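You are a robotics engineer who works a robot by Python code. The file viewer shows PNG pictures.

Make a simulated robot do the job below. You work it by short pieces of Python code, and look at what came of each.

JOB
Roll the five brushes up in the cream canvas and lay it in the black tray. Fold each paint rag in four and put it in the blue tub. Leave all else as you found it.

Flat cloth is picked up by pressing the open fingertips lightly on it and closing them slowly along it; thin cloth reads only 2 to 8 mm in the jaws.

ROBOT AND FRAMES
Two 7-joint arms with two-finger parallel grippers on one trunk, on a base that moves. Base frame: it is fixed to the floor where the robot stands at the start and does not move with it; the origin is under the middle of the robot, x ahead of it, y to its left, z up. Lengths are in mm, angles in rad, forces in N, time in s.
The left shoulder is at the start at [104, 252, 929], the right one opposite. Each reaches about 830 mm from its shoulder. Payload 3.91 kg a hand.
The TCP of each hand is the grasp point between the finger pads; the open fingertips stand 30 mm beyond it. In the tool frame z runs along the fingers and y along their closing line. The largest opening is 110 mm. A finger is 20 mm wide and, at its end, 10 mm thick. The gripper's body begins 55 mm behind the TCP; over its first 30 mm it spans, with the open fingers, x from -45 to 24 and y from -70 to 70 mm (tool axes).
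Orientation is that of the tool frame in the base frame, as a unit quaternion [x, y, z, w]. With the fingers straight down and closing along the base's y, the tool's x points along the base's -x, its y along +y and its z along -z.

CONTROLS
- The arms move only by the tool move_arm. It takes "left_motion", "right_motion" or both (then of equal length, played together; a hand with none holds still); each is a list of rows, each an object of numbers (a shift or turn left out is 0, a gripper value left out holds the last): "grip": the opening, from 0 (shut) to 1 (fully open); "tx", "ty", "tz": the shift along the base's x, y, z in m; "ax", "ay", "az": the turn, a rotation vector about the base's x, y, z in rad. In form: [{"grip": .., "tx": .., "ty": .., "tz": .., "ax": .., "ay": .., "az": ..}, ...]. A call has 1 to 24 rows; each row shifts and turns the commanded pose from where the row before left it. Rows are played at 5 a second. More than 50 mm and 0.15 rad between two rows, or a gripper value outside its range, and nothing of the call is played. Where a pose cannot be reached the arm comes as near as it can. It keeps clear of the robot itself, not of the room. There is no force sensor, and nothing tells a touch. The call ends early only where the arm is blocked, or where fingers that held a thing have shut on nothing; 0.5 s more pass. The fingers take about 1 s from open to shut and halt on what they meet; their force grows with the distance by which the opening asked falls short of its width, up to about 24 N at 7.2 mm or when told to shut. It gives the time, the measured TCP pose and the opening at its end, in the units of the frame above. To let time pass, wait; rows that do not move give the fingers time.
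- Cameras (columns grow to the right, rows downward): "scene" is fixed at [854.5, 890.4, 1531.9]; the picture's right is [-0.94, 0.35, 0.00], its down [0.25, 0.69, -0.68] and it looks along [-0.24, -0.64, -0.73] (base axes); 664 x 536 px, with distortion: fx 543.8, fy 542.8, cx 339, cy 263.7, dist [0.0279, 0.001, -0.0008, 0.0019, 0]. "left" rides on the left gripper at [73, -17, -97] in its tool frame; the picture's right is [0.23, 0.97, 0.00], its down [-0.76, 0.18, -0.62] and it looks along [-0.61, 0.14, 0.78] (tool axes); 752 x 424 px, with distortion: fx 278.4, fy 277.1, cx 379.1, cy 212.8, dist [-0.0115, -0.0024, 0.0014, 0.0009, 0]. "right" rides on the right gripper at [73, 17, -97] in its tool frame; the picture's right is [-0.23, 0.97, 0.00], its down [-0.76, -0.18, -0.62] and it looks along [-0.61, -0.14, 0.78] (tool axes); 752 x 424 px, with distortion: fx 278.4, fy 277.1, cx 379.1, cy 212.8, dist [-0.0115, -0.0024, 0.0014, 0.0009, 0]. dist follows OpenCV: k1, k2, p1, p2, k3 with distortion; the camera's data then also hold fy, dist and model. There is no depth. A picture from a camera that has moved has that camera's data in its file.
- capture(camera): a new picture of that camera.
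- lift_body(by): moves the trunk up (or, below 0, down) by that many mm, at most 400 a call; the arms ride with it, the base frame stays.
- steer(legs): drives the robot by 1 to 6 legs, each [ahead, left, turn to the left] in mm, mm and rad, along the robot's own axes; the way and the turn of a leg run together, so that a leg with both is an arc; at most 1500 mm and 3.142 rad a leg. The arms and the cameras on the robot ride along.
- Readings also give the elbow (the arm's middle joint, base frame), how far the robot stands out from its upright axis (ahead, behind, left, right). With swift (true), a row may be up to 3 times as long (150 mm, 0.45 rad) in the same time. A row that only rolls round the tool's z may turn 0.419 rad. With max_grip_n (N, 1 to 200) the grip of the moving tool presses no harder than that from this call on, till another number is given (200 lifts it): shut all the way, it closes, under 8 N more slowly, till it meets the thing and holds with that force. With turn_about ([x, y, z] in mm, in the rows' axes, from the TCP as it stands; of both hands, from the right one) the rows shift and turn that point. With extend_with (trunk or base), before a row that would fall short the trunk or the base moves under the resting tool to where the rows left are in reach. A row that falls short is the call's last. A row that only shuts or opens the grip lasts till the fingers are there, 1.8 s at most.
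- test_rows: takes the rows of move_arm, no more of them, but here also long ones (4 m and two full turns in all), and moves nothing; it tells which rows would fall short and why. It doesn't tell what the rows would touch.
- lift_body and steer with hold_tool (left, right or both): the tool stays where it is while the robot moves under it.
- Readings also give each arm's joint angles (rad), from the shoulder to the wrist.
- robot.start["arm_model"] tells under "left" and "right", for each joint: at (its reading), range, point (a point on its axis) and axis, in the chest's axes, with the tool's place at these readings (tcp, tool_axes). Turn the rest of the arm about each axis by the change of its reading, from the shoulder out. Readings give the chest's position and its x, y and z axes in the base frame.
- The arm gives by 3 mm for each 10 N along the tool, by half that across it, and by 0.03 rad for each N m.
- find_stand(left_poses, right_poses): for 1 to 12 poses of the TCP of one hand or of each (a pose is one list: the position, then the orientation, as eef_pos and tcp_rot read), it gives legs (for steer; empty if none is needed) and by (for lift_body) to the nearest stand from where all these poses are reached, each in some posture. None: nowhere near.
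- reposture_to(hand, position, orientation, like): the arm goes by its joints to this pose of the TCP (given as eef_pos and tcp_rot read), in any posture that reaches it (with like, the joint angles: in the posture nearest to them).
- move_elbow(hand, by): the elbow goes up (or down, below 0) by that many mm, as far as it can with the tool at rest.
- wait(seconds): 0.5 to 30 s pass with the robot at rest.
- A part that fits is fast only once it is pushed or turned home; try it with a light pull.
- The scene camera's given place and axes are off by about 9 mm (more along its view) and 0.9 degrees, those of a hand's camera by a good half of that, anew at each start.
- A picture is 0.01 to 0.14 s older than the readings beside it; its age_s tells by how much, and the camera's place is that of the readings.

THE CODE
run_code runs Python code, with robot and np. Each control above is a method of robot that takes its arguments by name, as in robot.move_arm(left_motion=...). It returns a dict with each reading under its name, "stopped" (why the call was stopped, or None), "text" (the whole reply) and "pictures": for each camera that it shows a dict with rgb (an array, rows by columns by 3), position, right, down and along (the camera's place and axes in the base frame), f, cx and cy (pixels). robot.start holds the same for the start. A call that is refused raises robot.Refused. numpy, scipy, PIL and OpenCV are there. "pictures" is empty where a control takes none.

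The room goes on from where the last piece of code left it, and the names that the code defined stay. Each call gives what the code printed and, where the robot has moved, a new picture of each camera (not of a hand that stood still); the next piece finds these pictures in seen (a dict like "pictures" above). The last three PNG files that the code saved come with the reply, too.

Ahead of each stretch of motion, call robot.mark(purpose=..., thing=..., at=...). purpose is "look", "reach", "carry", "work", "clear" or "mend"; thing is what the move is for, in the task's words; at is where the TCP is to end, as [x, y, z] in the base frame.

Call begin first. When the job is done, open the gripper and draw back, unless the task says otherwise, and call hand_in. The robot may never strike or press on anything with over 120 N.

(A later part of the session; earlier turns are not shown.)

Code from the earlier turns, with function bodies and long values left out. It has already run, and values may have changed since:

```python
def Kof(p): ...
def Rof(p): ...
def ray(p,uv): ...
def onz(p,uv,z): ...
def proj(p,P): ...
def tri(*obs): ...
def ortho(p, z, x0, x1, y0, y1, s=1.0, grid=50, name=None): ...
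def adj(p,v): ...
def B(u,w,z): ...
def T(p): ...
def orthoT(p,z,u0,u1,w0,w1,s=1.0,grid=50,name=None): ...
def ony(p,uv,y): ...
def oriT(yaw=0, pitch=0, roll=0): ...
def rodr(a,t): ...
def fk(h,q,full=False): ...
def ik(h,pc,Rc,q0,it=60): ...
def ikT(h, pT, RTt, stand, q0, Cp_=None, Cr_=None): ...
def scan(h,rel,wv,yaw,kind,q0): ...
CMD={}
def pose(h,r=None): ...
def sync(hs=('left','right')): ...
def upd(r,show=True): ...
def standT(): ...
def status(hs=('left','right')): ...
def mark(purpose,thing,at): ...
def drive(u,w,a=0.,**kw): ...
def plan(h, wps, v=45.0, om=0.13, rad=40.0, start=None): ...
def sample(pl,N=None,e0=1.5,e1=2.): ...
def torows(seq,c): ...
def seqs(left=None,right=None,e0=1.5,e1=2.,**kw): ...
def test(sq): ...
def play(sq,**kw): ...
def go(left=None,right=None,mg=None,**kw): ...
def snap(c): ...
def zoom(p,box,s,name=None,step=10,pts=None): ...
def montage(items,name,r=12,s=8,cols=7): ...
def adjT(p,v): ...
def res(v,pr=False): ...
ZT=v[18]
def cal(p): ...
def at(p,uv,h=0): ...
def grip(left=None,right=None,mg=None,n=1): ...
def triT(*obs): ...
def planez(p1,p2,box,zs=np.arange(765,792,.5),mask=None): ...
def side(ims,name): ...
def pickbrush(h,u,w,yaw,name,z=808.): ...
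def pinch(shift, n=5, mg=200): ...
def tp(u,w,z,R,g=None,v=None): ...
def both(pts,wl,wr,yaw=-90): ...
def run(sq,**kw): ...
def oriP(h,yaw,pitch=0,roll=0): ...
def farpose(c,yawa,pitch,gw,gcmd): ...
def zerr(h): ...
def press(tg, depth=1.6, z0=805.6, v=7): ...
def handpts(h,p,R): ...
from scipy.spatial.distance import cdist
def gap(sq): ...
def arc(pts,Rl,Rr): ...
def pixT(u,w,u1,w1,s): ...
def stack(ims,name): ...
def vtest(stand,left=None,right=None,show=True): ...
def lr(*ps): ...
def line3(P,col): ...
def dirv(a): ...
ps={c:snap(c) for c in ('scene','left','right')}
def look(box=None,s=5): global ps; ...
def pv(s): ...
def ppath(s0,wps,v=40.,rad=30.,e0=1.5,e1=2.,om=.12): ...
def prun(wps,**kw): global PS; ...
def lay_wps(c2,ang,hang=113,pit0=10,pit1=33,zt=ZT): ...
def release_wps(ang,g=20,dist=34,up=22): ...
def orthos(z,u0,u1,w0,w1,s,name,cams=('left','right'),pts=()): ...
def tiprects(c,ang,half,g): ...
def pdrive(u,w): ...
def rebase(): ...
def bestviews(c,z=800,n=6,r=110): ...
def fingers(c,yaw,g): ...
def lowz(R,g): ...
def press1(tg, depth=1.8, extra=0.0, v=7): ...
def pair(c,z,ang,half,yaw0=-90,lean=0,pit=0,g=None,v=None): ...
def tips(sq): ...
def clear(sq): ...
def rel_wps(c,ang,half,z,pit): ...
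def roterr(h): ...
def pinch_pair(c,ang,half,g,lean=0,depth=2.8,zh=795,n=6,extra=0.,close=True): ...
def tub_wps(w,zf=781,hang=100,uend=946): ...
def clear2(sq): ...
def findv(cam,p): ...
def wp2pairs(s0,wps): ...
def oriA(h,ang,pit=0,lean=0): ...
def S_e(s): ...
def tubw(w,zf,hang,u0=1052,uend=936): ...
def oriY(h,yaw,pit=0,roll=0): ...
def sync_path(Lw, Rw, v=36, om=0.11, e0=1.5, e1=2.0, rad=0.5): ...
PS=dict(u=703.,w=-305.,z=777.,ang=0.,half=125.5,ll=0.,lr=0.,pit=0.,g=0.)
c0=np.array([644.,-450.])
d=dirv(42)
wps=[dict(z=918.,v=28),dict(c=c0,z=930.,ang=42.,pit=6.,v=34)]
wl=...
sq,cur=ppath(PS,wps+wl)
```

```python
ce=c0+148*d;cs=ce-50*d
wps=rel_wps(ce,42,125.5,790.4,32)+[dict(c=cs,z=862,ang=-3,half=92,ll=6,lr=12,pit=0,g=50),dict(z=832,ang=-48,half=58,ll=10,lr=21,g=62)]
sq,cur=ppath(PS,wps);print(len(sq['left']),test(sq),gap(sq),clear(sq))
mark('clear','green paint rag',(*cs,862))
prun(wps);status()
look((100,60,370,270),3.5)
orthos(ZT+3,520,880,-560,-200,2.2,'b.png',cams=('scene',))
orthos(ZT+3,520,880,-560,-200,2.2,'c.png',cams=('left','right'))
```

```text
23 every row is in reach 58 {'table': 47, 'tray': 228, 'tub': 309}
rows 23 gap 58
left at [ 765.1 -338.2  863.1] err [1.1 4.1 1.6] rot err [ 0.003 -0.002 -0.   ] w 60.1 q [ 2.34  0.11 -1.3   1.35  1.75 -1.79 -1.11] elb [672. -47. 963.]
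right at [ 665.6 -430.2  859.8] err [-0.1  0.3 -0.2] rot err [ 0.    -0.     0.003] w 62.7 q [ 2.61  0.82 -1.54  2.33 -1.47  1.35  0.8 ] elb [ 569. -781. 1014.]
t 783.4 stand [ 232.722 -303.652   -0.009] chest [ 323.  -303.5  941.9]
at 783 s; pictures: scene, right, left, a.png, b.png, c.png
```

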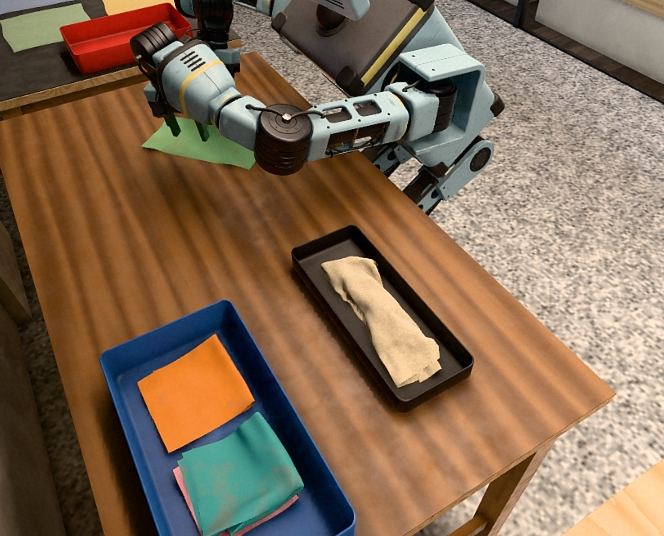

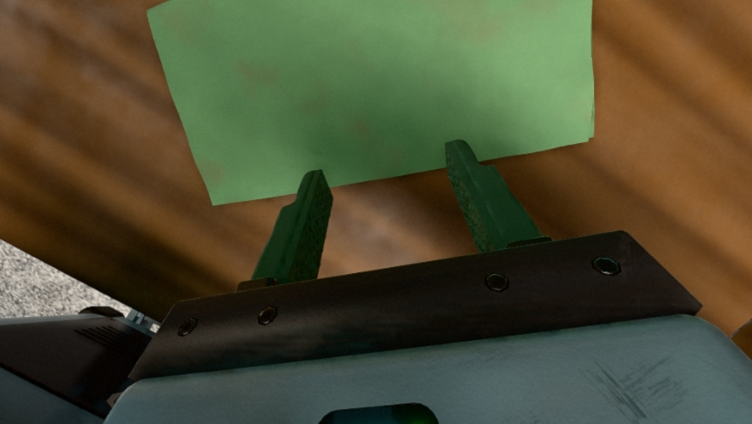

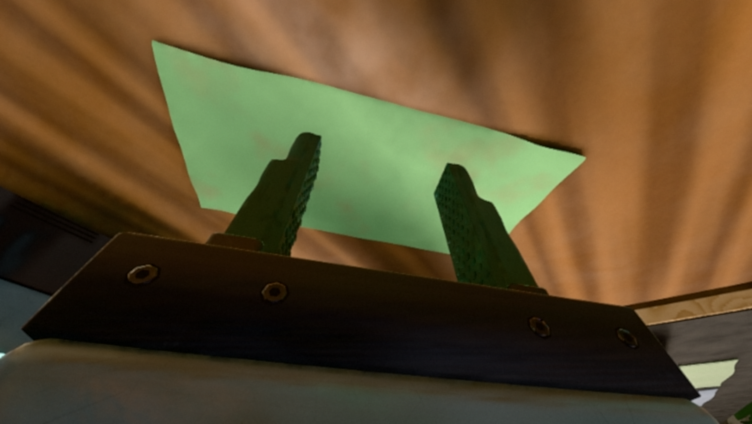

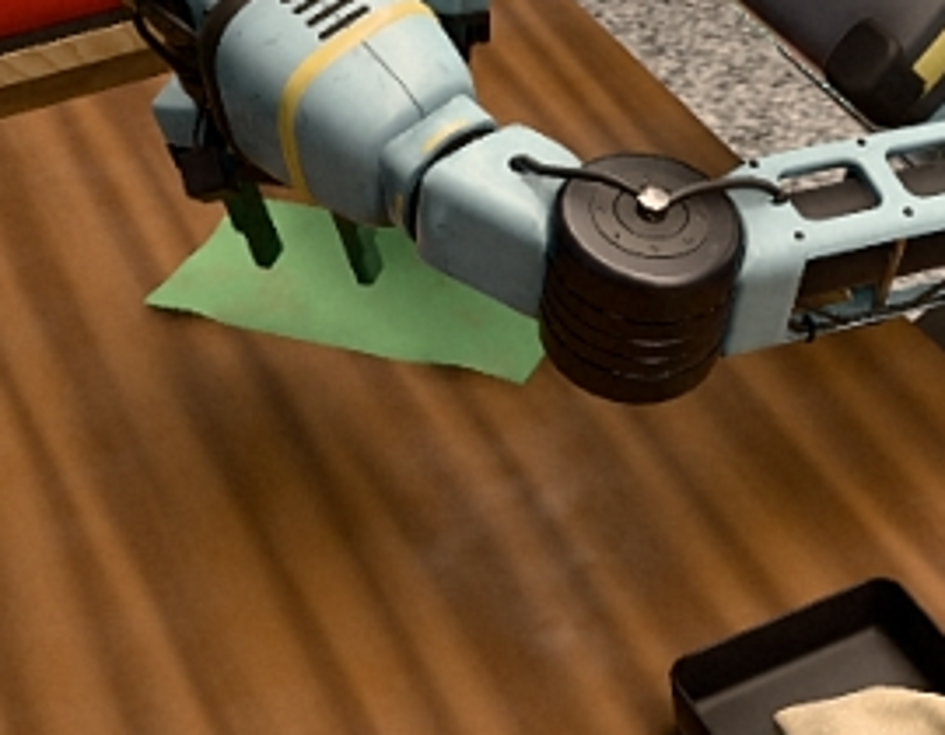

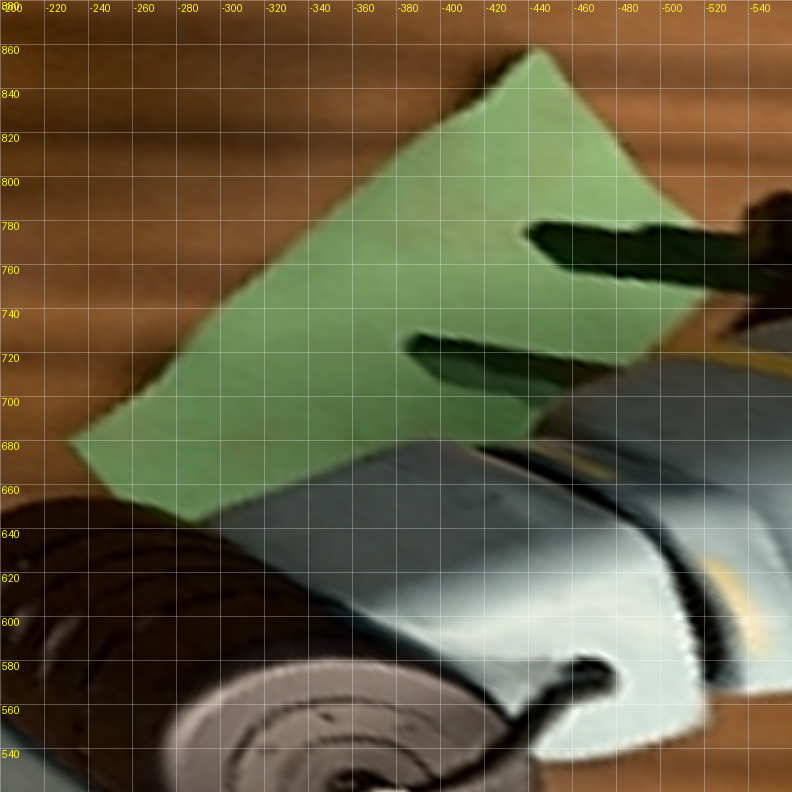

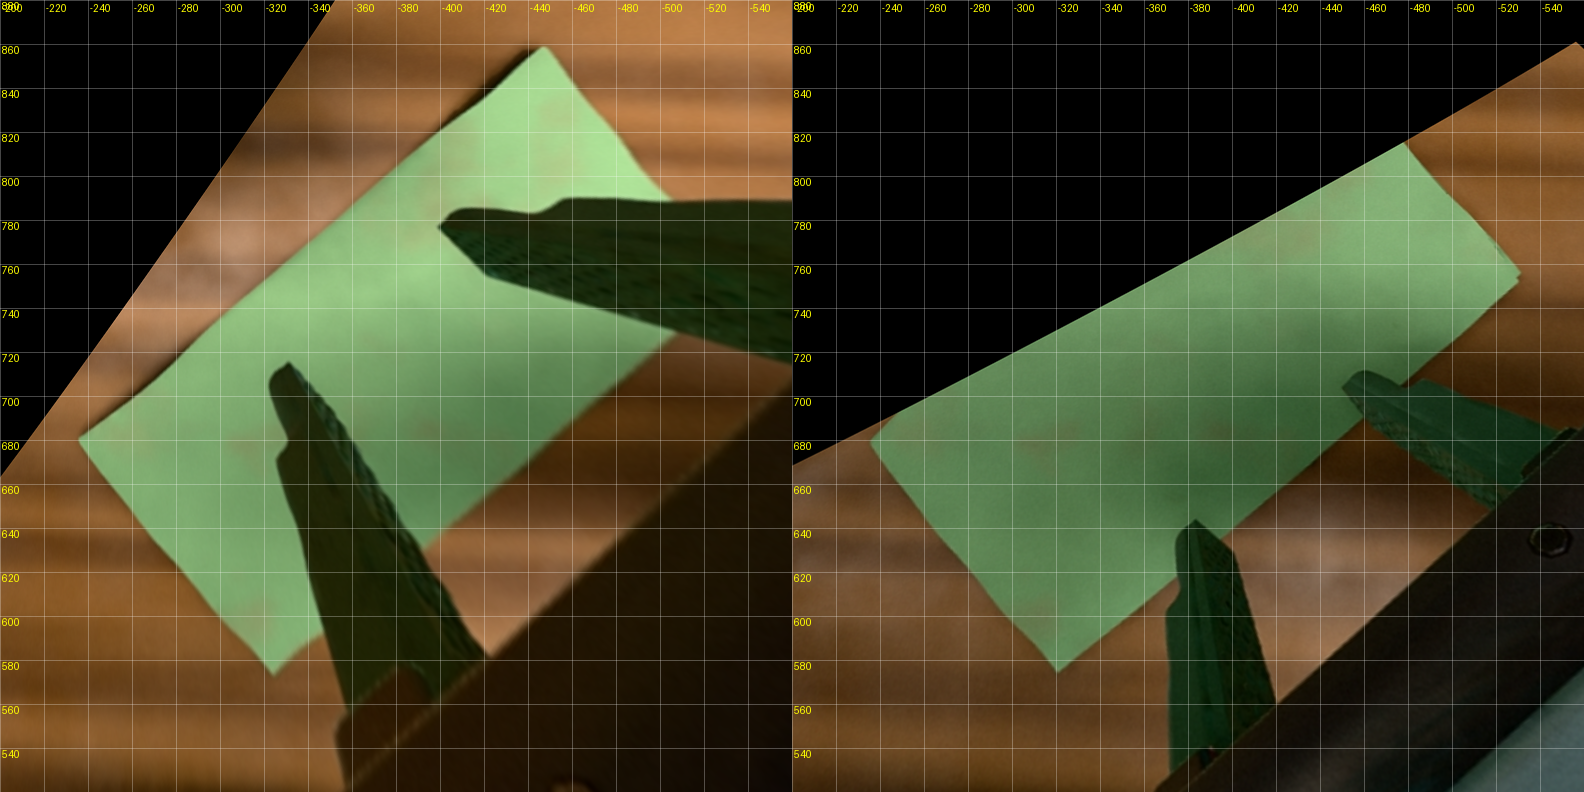

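```python
aS=-49.5;cS=np.array([716.5,-384.])+2.5*dirv(aS+90)+1*dirv(aS);hS=49.
P=pair(cS,777.5,aS,hS,lean=(10,21),g=63)
print(cdist(handpts('left',*P['left'][:2]),handpts('right',*P['right'][:2])).min())
mark('reach','green paint rag (second fold)',(*cS,807))
pinch_pair(cS,aS,hS,63,lean=(10,21),depth=2.8,n=7)
PS=dict(u=cS[0],w=cS[1],z=777.,ang=aS,half=hS,ll=10.,lr=21.,pit=0.,g=0.)
look((100,60,370,270),3.5)
```

```text
39.76883920099623
give {'left': 3.4, 'right': 5.7} z {'left': 809.0, 'right': 810.3} tilt {'left': -0.0052, 'right': -0.0006}
give {'left': 3.4, 'right': 3.0} z {'left': 809.0, 'right': 810.5} tilt {'left': -0.0052, 'right': -0.0029}
left at [ 760.6 -344.1  809.1] err [0.2 4.1 5.2] rot err [-0.002 -0.006 -0.001] w 2.1 q [ 2.26  0.12 -1.36  1.41  1.69 -1.71 -1.12] elb [674. -43. 933.]
right at [ 673.2 -421.3  810.5] err [-0.4  0.6  2.5] rot err [ 0.002 -0.008  0.004] w 12.7 q [ 2.52  0.79 -1.63  2.35 -1.64  1.29  0.88] elb [ 583. -773.  991.]
t 790.3 stand [ 232.722 -303.652   -0.009] chest [ 322.6 -303.5  941.4]
at 790 s; pictures: scene, right, left, a.png
```

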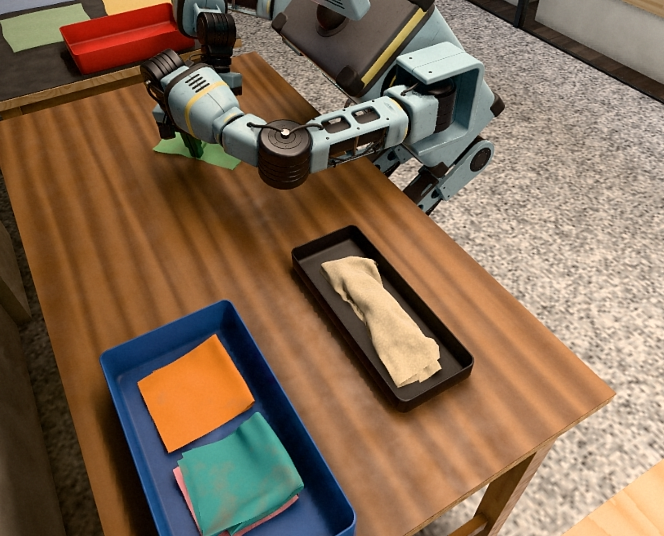

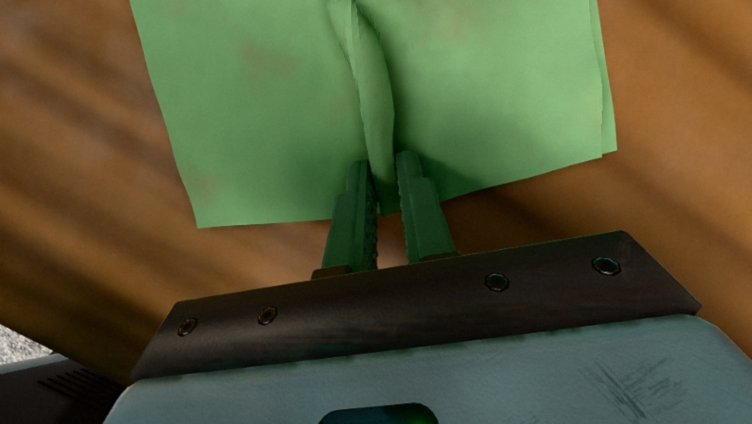

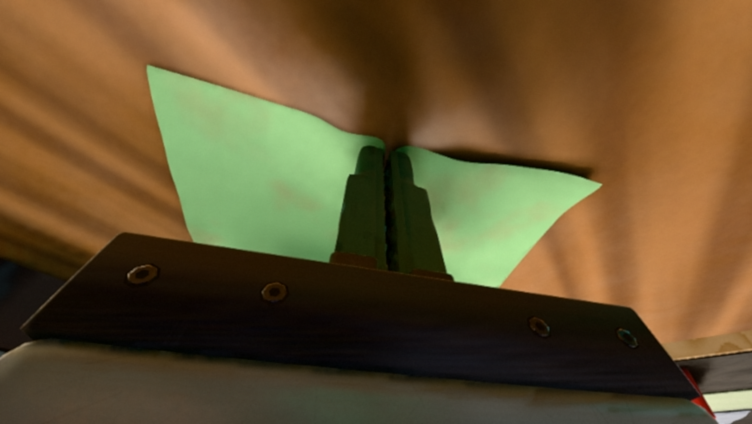

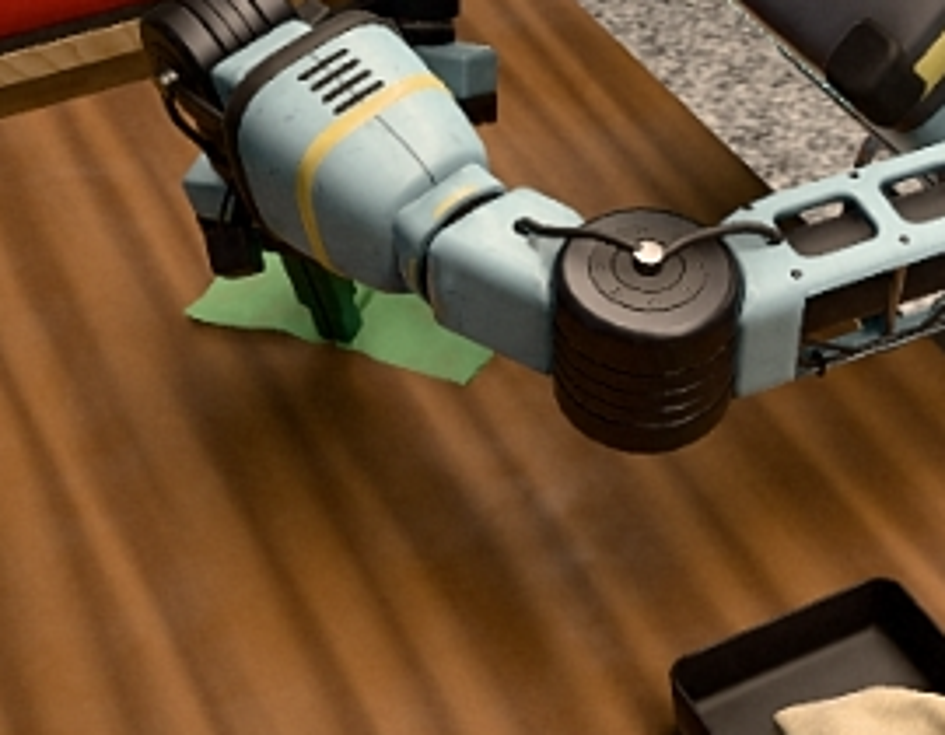

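```python
mark('work','green paint rag (second fold)',(*cS,825))
sq={h:[[CMD[h][0]+[0,0,dz],CMD[h][1],0.] for dz in (1.5,2.5,2.5,2.5)] for h in CMD}
play(sq);status()
look()
a=zoom(ps['right'],(280,0,480,260),4,None,step=0);b=zoom(ps['left'],(280,60,480,320),4,None,step=0)
side([a,b],'a.png')
```

```text
left at [ 761.3 -343.9  809.2] err [0.8 4.3 2.8] rot err [ 0.002 -0.005 -0.001] w 2.1 q [ 2.26  0.12 -1.36  1.4   1.69 -1.72 -1.12] elb [675. -44. 934.]
right at [ 673.4 -421.3  810.7] err [-0.2  0.7  0.2] rot err [ 0.002 -0.004  0.002] w 12.7 q [ 2.52  0.79 -1.62  2.35 -1.63  1.29  0.87] elb [ 583. -772.  992.]
t 791.3 stand [ 232.722 -303.652   -0.009] chest [ 322.6 -303.4  941.2]
at 791 s; pictures: scene, a.png
```

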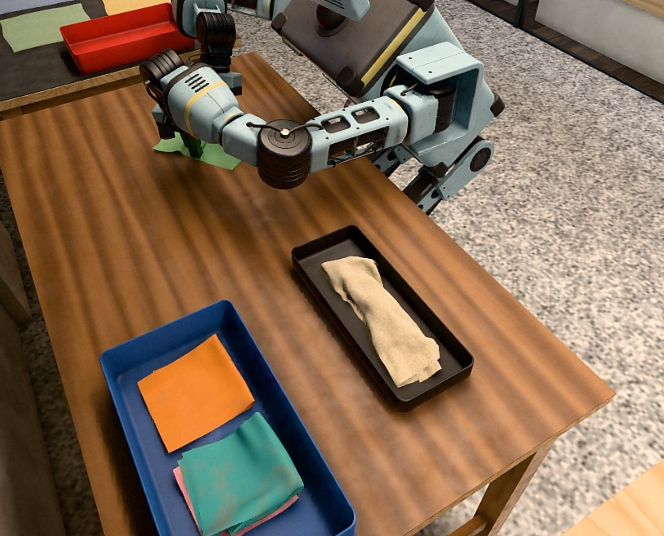

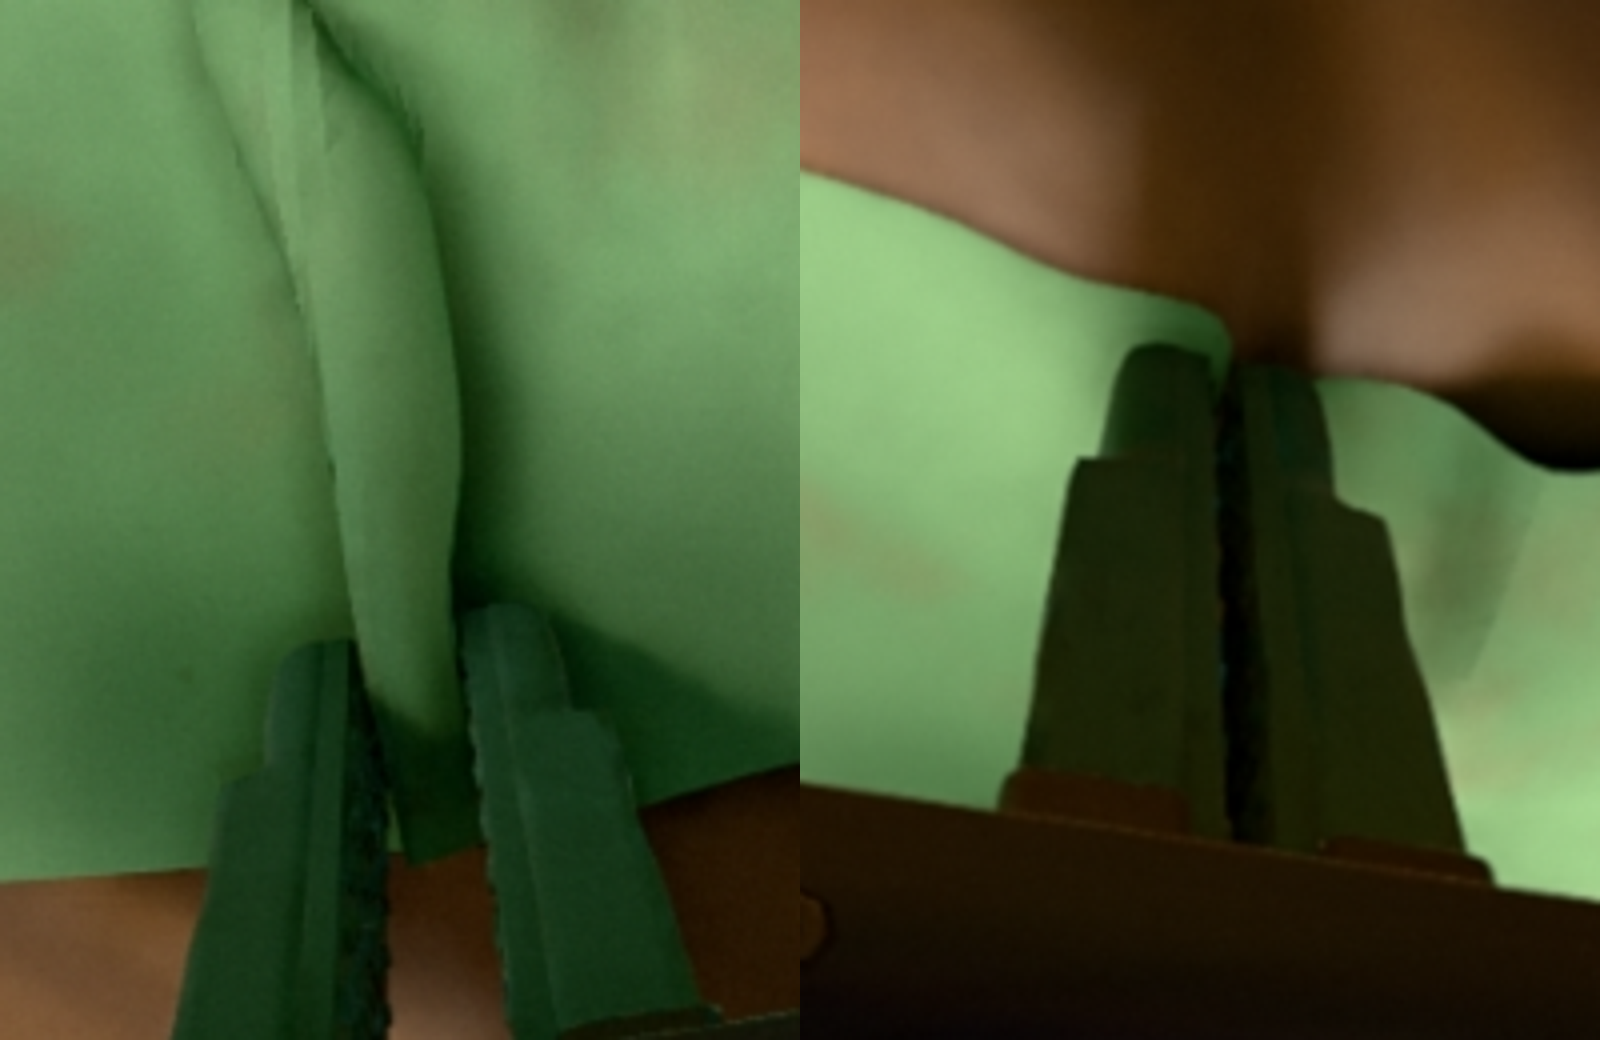

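```python
PS['z']=779.5
prun([dict(z=803.,v=7)]);status()
look()
a=zoom(ps['right'],(180,0,580,300),2,None,step=0);b=zoom(ps['left'],(180,20,580,320),2,None,step=0)
side([a,b],'a.png');zoom(ps['scene'],(140,110,260,190),7,'b.png',step=0)
```

```text
rows 6 gap 40
left at [ 761.3 -343.6  834.6] err [0.9 4.6 2.1] rot err [ 0.004 -0.006 -0.001] w 2.0 q [ 2.3   0.11 -1.33  1.38  1.72 -1.76 -1.12] elb [674. -46. 947.]
right at [ 673.2 -421.6  831.5] err [-0.5  0.3  0.5] rot err [ 0.001 -0.     0.002] w 12.7 q [ 2.55  0.79 -1.58  2.33 -1.57  1.32  0.86] elb [ 581. -772. 1001.]
t 792.7 stand [ 232.722 -303.652   -0.009] chest [ 322.9 -303.4  941.2]
at 793 s; pictures: scene, right, left, a.png, b.png
```

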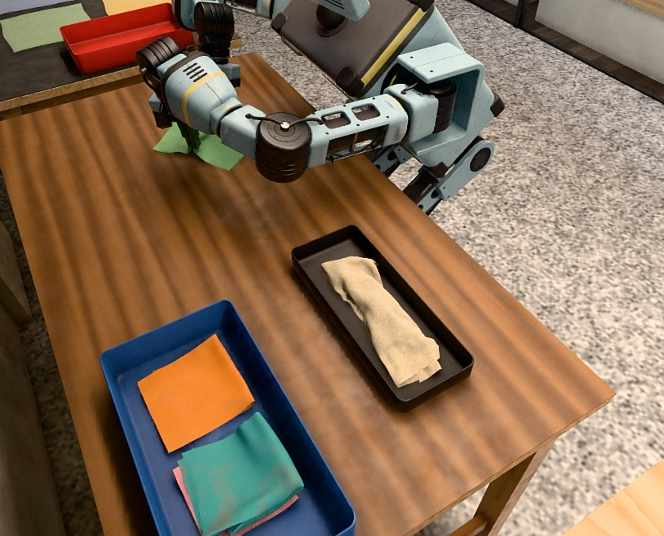

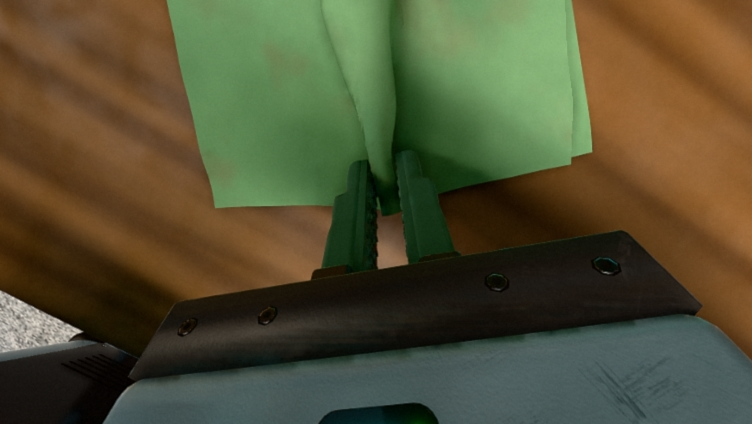

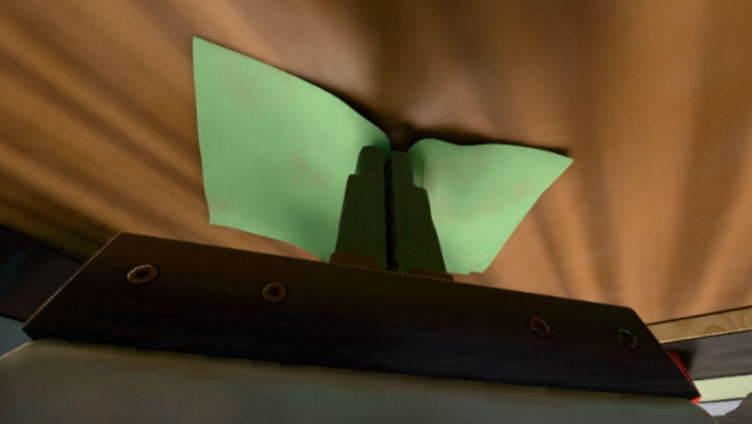

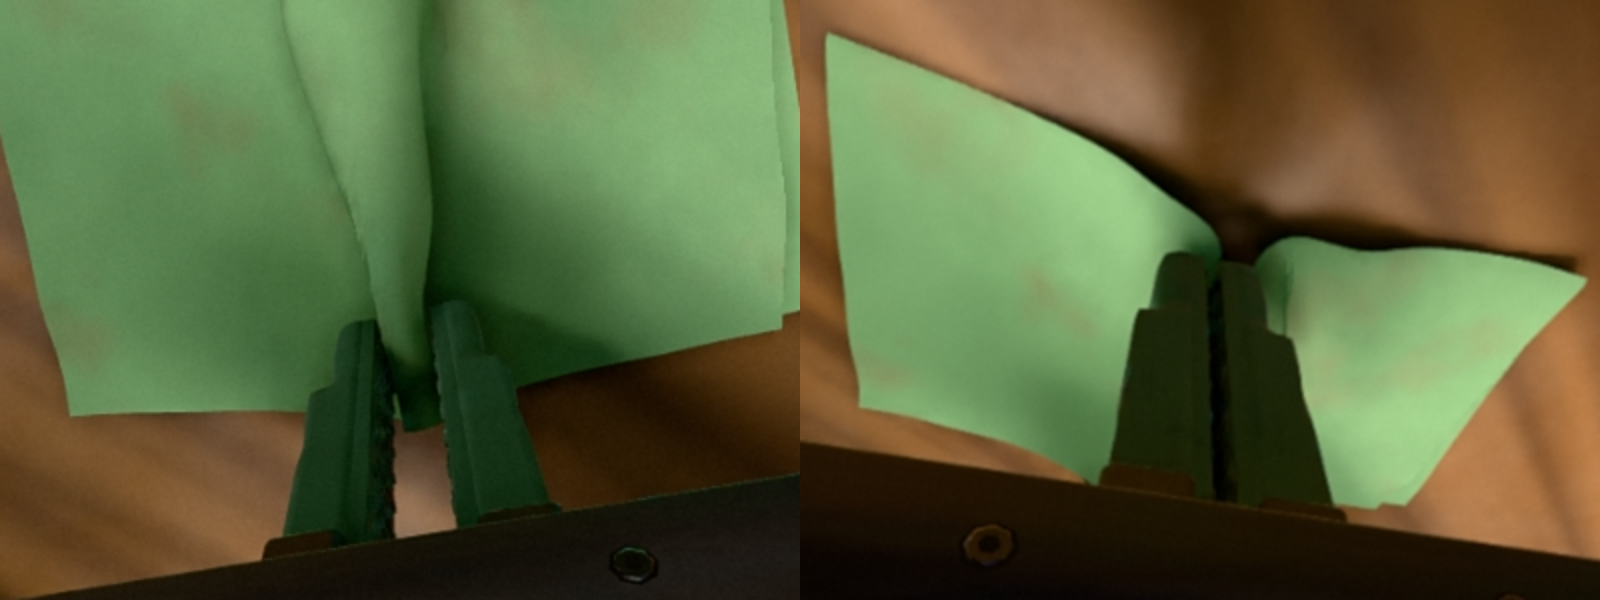

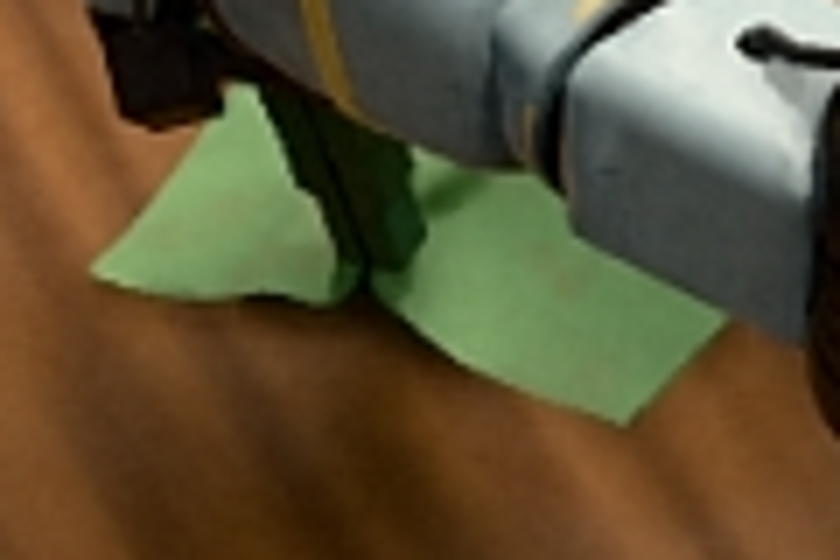

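```python
su,sw,_=standT()
wps=[dict(z=905.,v=26),dict(c=(su+560,sw+10),z=972.,ang=0.,pit=-22.,v=34)]
sq,cur=ppath(PS,wps);print(len(sq['left']),test(sq),gap(sq),clear(sq))
mark('work','green paint rag (second fold)',(su+560,sw+10,1000))
prun(wps);status()
look((80,20,350,230),3.5)
```

```text
14 every row is in reach 40 {'table': 97, 'tray': 315, 'tub': 375}
rows 14 gap 40
left at [ 783.4 -235.4 1001. ] err [1.4 4.  1.5] rot err [0.002 0.    0.001] w 2.0 q [ 2.63  0.45 -1.29  1.68  1.65 -1.69 -0.33] elb [ 628.   66. 1049.]
right at [ 782.6 -353.1  997.5] err [ 0.3  0.3 -0.5] rot err [-0.004 -0.001 -0.001] w 13.0 q [ 2.62  0.49 -1.31  1.71 -1.43  1.48 -0.35] elb [ 621. -689. 1043.]
t 796.0 stand [ 232.722 -303.652   -0.009] chest [ 322.8 -303.4  941.4]
at 796 s; pictures: scene, right, left, a.png
```

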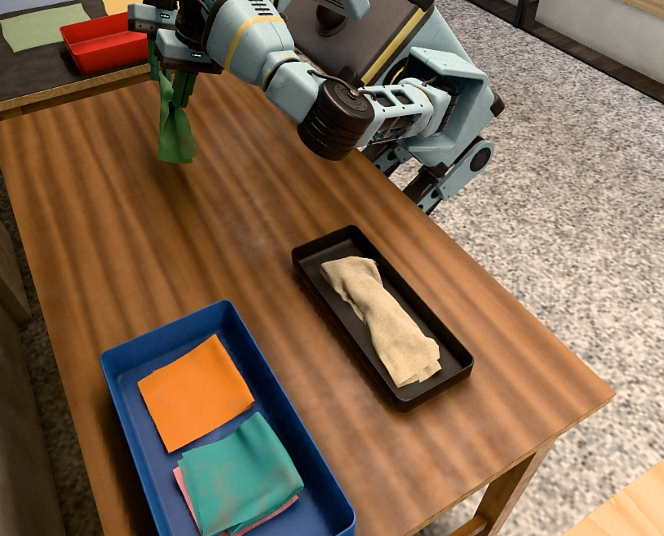

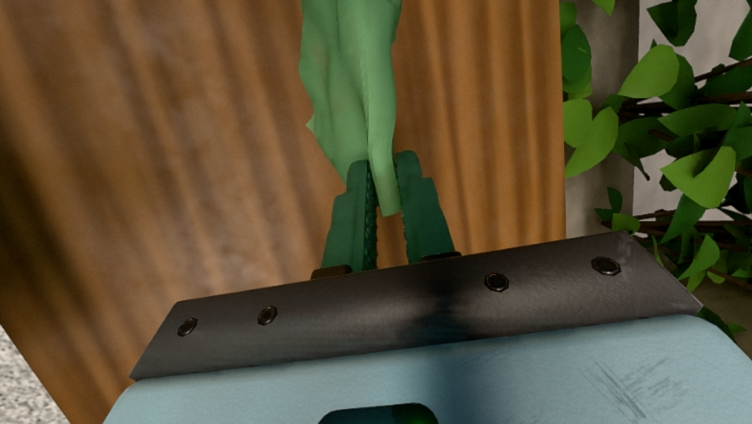

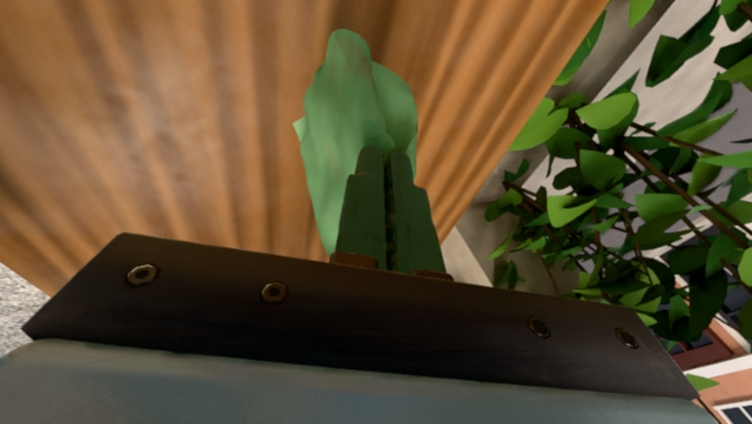

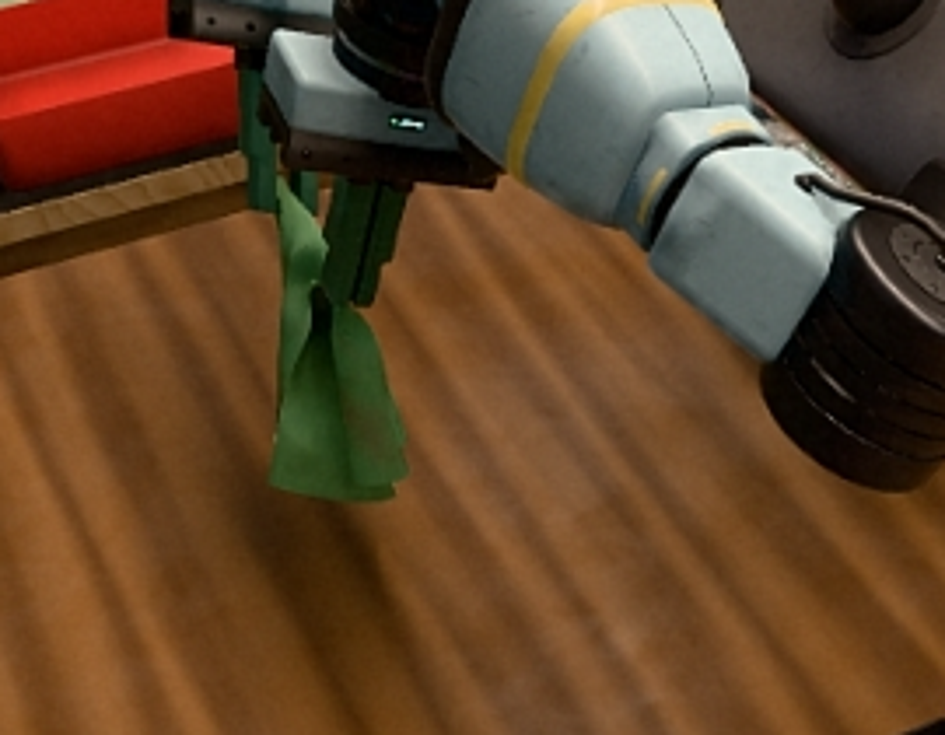

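```python
a=zoom(ps['right'],(260,0,460,260),3.2,None,step=0);b=zoom(ps['left'],(260,10,460,270),3.2,None,step=0)
side([a,b],'a.png');zoom(ps['scene'],(135,55,215,175),8,'b.png',step=10)
```

```text
at 796 s; pictures: a.png, b.png
```

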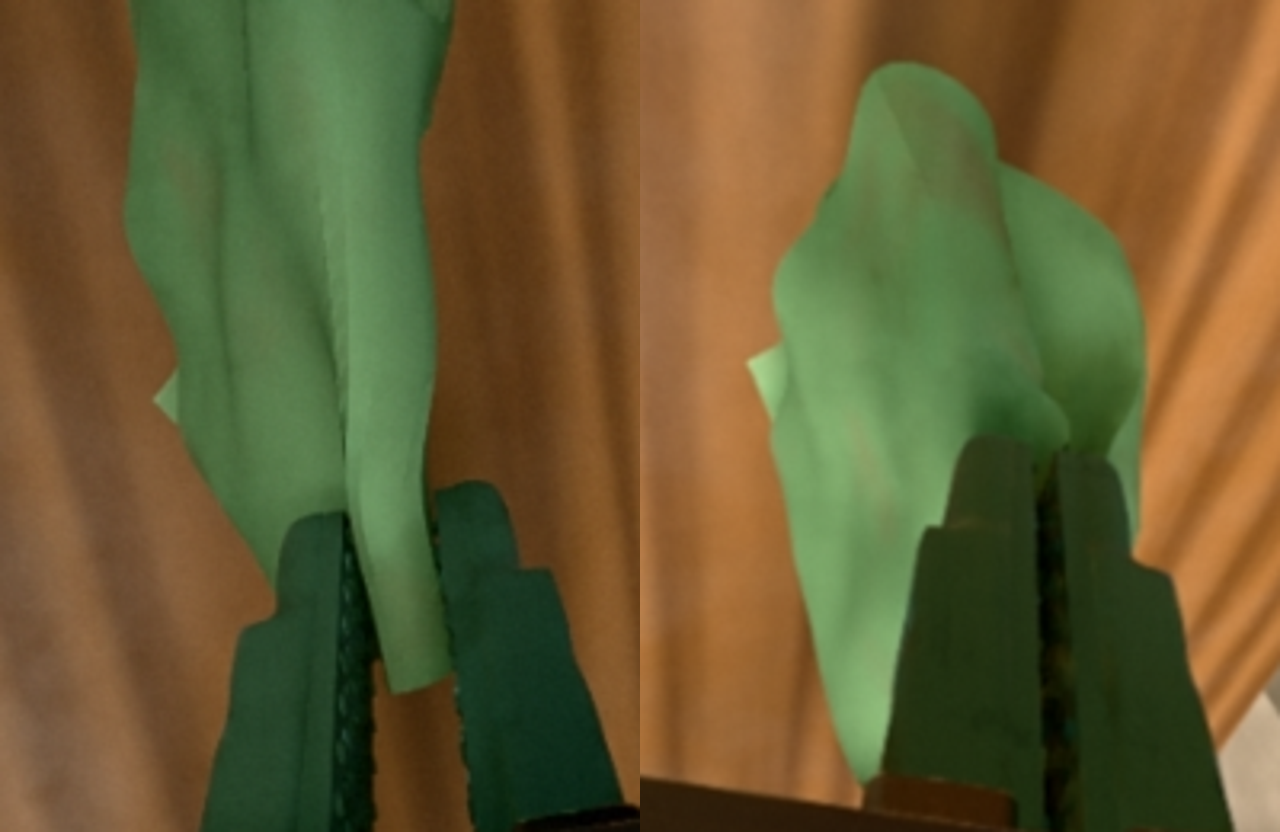

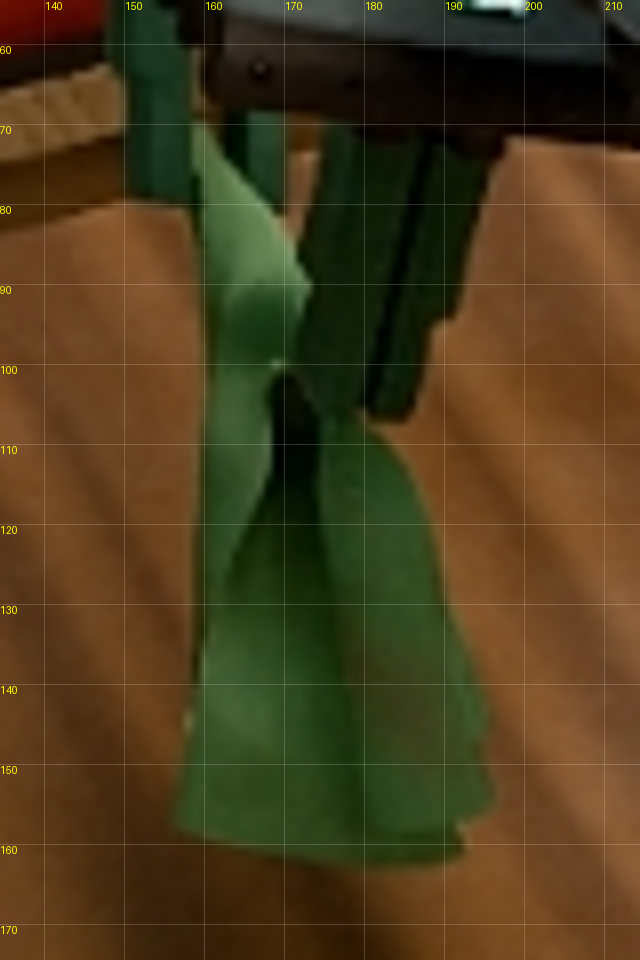

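```python
print('small corner',triT((ps['right'],(308,125)),(ps['left'],(294,123))))
def projT(p,X):
    c=cal(p);return proj(c,B(*X)) if 'proj' in globals() else None
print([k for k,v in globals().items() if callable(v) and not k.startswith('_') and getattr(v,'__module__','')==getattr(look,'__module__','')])
X,_=triT((ps['right'],(308,125)),(ps['left'],(294,123)))
print(projT(ps['scene'],X))
for uv in ((156,158),(175,162),(192,161),(196,155),(195,144),(170,100)):
    print(uv,[tuple(at(ps['scene'],uv,z-ZT)) for z in (820,850,880)])
```

```text
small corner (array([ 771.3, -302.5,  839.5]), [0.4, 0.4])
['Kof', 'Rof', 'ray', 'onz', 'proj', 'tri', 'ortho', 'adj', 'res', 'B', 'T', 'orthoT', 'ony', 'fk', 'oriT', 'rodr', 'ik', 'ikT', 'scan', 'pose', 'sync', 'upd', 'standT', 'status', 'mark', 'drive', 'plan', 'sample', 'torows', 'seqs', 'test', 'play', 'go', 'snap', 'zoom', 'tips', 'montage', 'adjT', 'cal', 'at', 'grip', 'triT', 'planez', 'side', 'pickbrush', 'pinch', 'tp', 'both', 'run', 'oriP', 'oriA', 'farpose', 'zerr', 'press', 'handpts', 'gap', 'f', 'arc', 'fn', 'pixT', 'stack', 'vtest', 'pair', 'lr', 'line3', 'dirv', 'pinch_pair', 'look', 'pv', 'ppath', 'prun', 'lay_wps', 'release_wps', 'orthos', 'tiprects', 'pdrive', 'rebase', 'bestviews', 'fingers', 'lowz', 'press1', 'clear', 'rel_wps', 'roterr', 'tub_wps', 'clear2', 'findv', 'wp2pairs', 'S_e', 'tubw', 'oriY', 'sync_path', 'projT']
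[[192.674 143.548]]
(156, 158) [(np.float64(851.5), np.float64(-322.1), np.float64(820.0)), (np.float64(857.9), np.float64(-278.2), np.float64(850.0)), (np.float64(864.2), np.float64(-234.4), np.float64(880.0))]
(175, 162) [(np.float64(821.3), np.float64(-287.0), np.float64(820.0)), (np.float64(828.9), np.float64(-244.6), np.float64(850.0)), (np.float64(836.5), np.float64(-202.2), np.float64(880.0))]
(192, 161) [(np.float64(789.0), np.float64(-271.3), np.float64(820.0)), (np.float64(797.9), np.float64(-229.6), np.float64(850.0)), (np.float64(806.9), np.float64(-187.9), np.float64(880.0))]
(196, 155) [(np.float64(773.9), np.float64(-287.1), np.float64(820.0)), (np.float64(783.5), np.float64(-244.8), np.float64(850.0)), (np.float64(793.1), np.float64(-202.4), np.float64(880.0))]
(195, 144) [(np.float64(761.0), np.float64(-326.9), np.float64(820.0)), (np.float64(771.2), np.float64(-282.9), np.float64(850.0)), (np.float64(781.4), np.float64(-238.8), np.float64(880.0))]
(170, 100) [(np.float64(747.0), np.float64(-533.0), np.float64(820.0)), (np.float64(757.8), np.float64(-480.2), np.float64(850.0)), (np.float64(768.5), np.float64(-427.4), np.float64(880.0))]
at 796 s; pictures: none, as the robot has not moved
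```

```python
aL=-60.;d=dirv(aL);cE=np.array([700.,-190.]);cA=cE+165*d
wps=[dict(c=cA,z=945.,ang=aL,pit=-14.,v=34),dict(c=cE+140*d,z=912.,pit=-16.,v=22),dict(c=cE+50*d,z=826.,pit=-20.,v=24),dict(c=cE,z=793.,pit=-22.,v=16)]
sq,cur=ppath(PS,wps);print(len(sq['left']),test(sq),gap(sq),clear(sq))
```

```text
21 every row is in reach 40 {'table': 48, 'tray': 135, 'tub': 198}
at 797 s; pictures: scene
```

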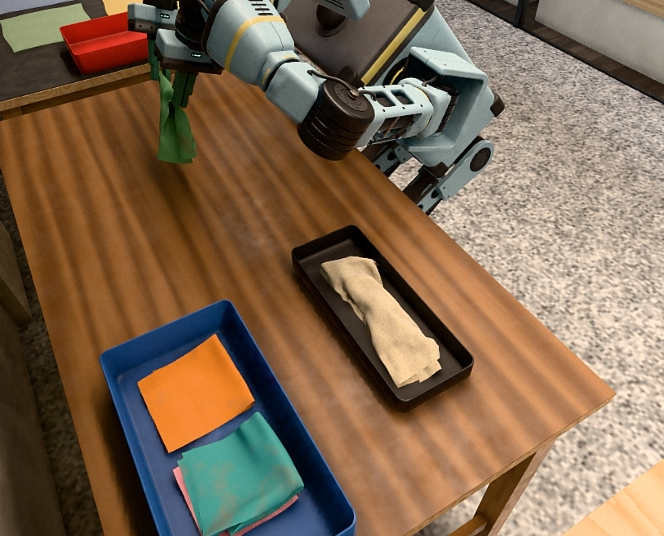

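```python
mark('mend','green paint rag (lay it back on the table)',(*cA,975))
prun(wps[:1]);status()
look((100,40,280,200),5)
```

```text
rows 11 gap 40
left at [ 826.7 -296.   974.8] err [0.7 3.8 1.1] rot err [-0.004 -0.007  0.003] w 2.0 q [ 2.49  0.17 -1.19  1.12  1.79 -1.8  -1.57] elb [ 662.  -26. 1016.]
right at [ 727.3 -356.9  971.9] err [-0.1  0.1 -0.3] rot err [-0.002 -0.     0.003] w 12.7 q [ 2.73  0.38 -1.41  1.87 -1.5   1.74  0.92] elb [ 620. -654. 1077.]
t 799.5 stand [ 232.623 -303.634   -0.009] chest [ 322.7 -303.5  941.7]
at 800 s; pictures: scene, right, left, a.png
```

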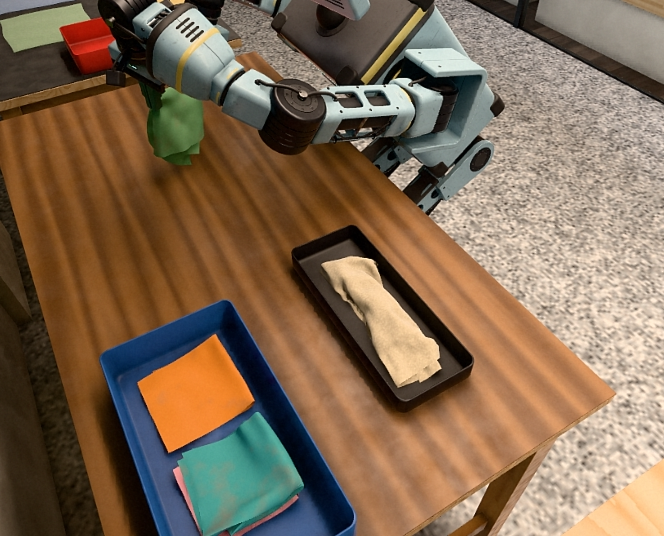

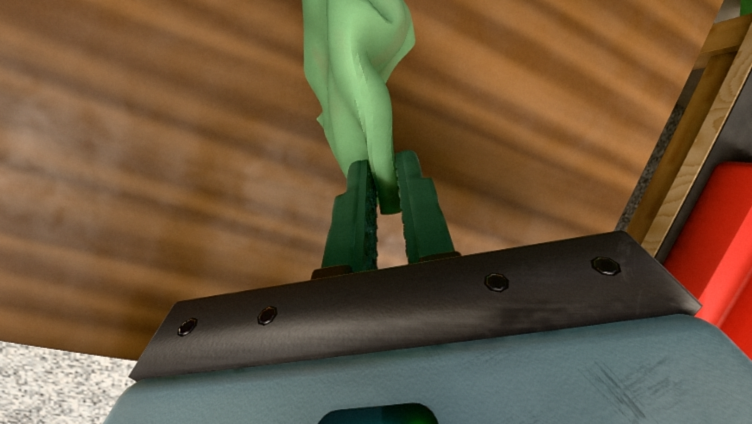

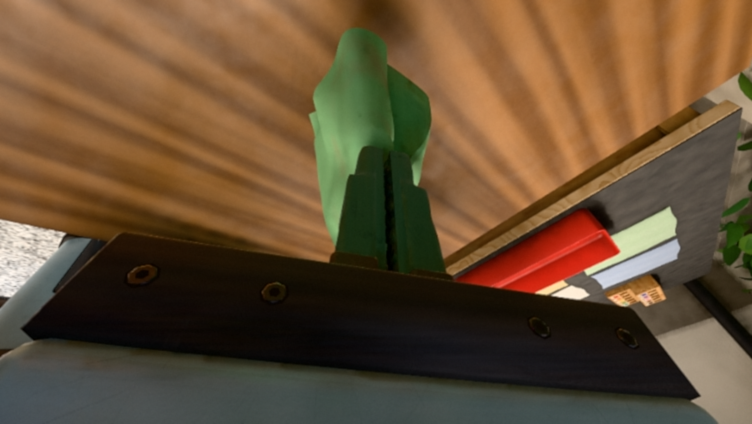

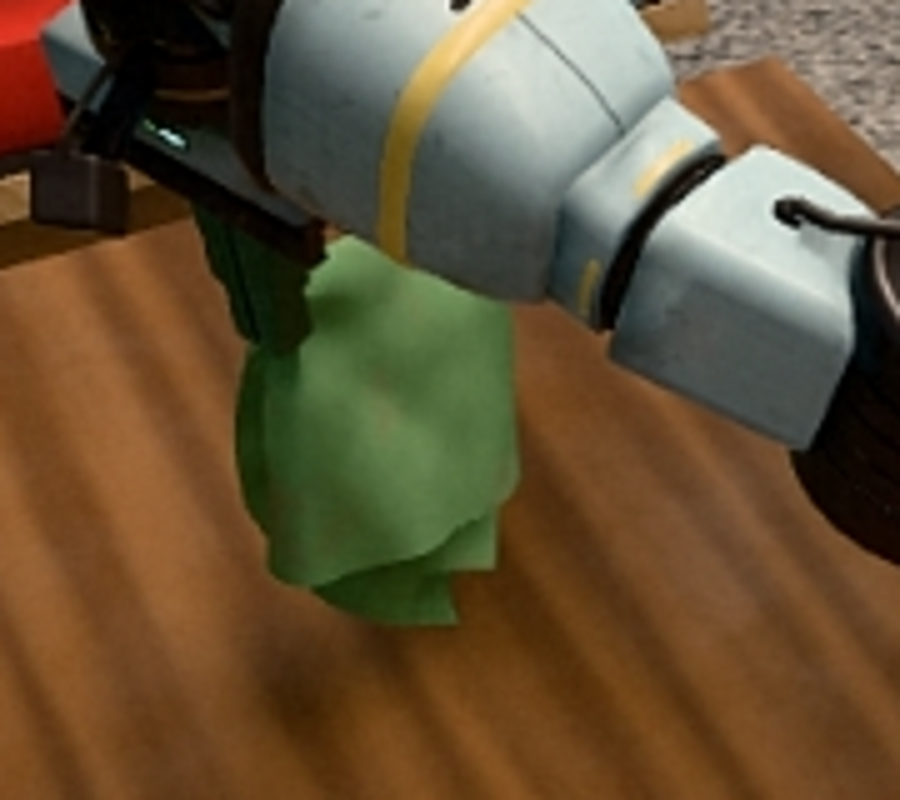

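```python
mark('mend','green paint rag (lay it back on the table)',(*cE,822))
prun(wps[1:]);status()
look((130,80,310,240),5)
orthos(ZT+4,600,880,-400,-120,2.8,'c.png',cams=('left','right'))
```

```text
rows 13 gap 40
left at [ 742.3 -149.4  822.1] err [0.7 4.1 1.6] rot err [ 0.002 -0.008  0.005] w 2.0 q [ 2.1   0.84 -1.16  1.98  1.73 -1.5  -1.51] elb [582. 177. 902.]
right at [ 642.8 -210.5  818.5] err [-0.2  0.3 -0.5] rot err [ 0.005  0.    -0.003] w 12.7 q [ 2.61 -0.15 -1.63  1.87 -1.69  1.69  1.4 ] elb [ 643. -478. 1037.]
t 803.4 stand [ 232.722 -303.652   -0.009] chest [ 322.8 -303.5  941.4]
at 803 s; pictures: scene, right, left, a.png, c.png
```

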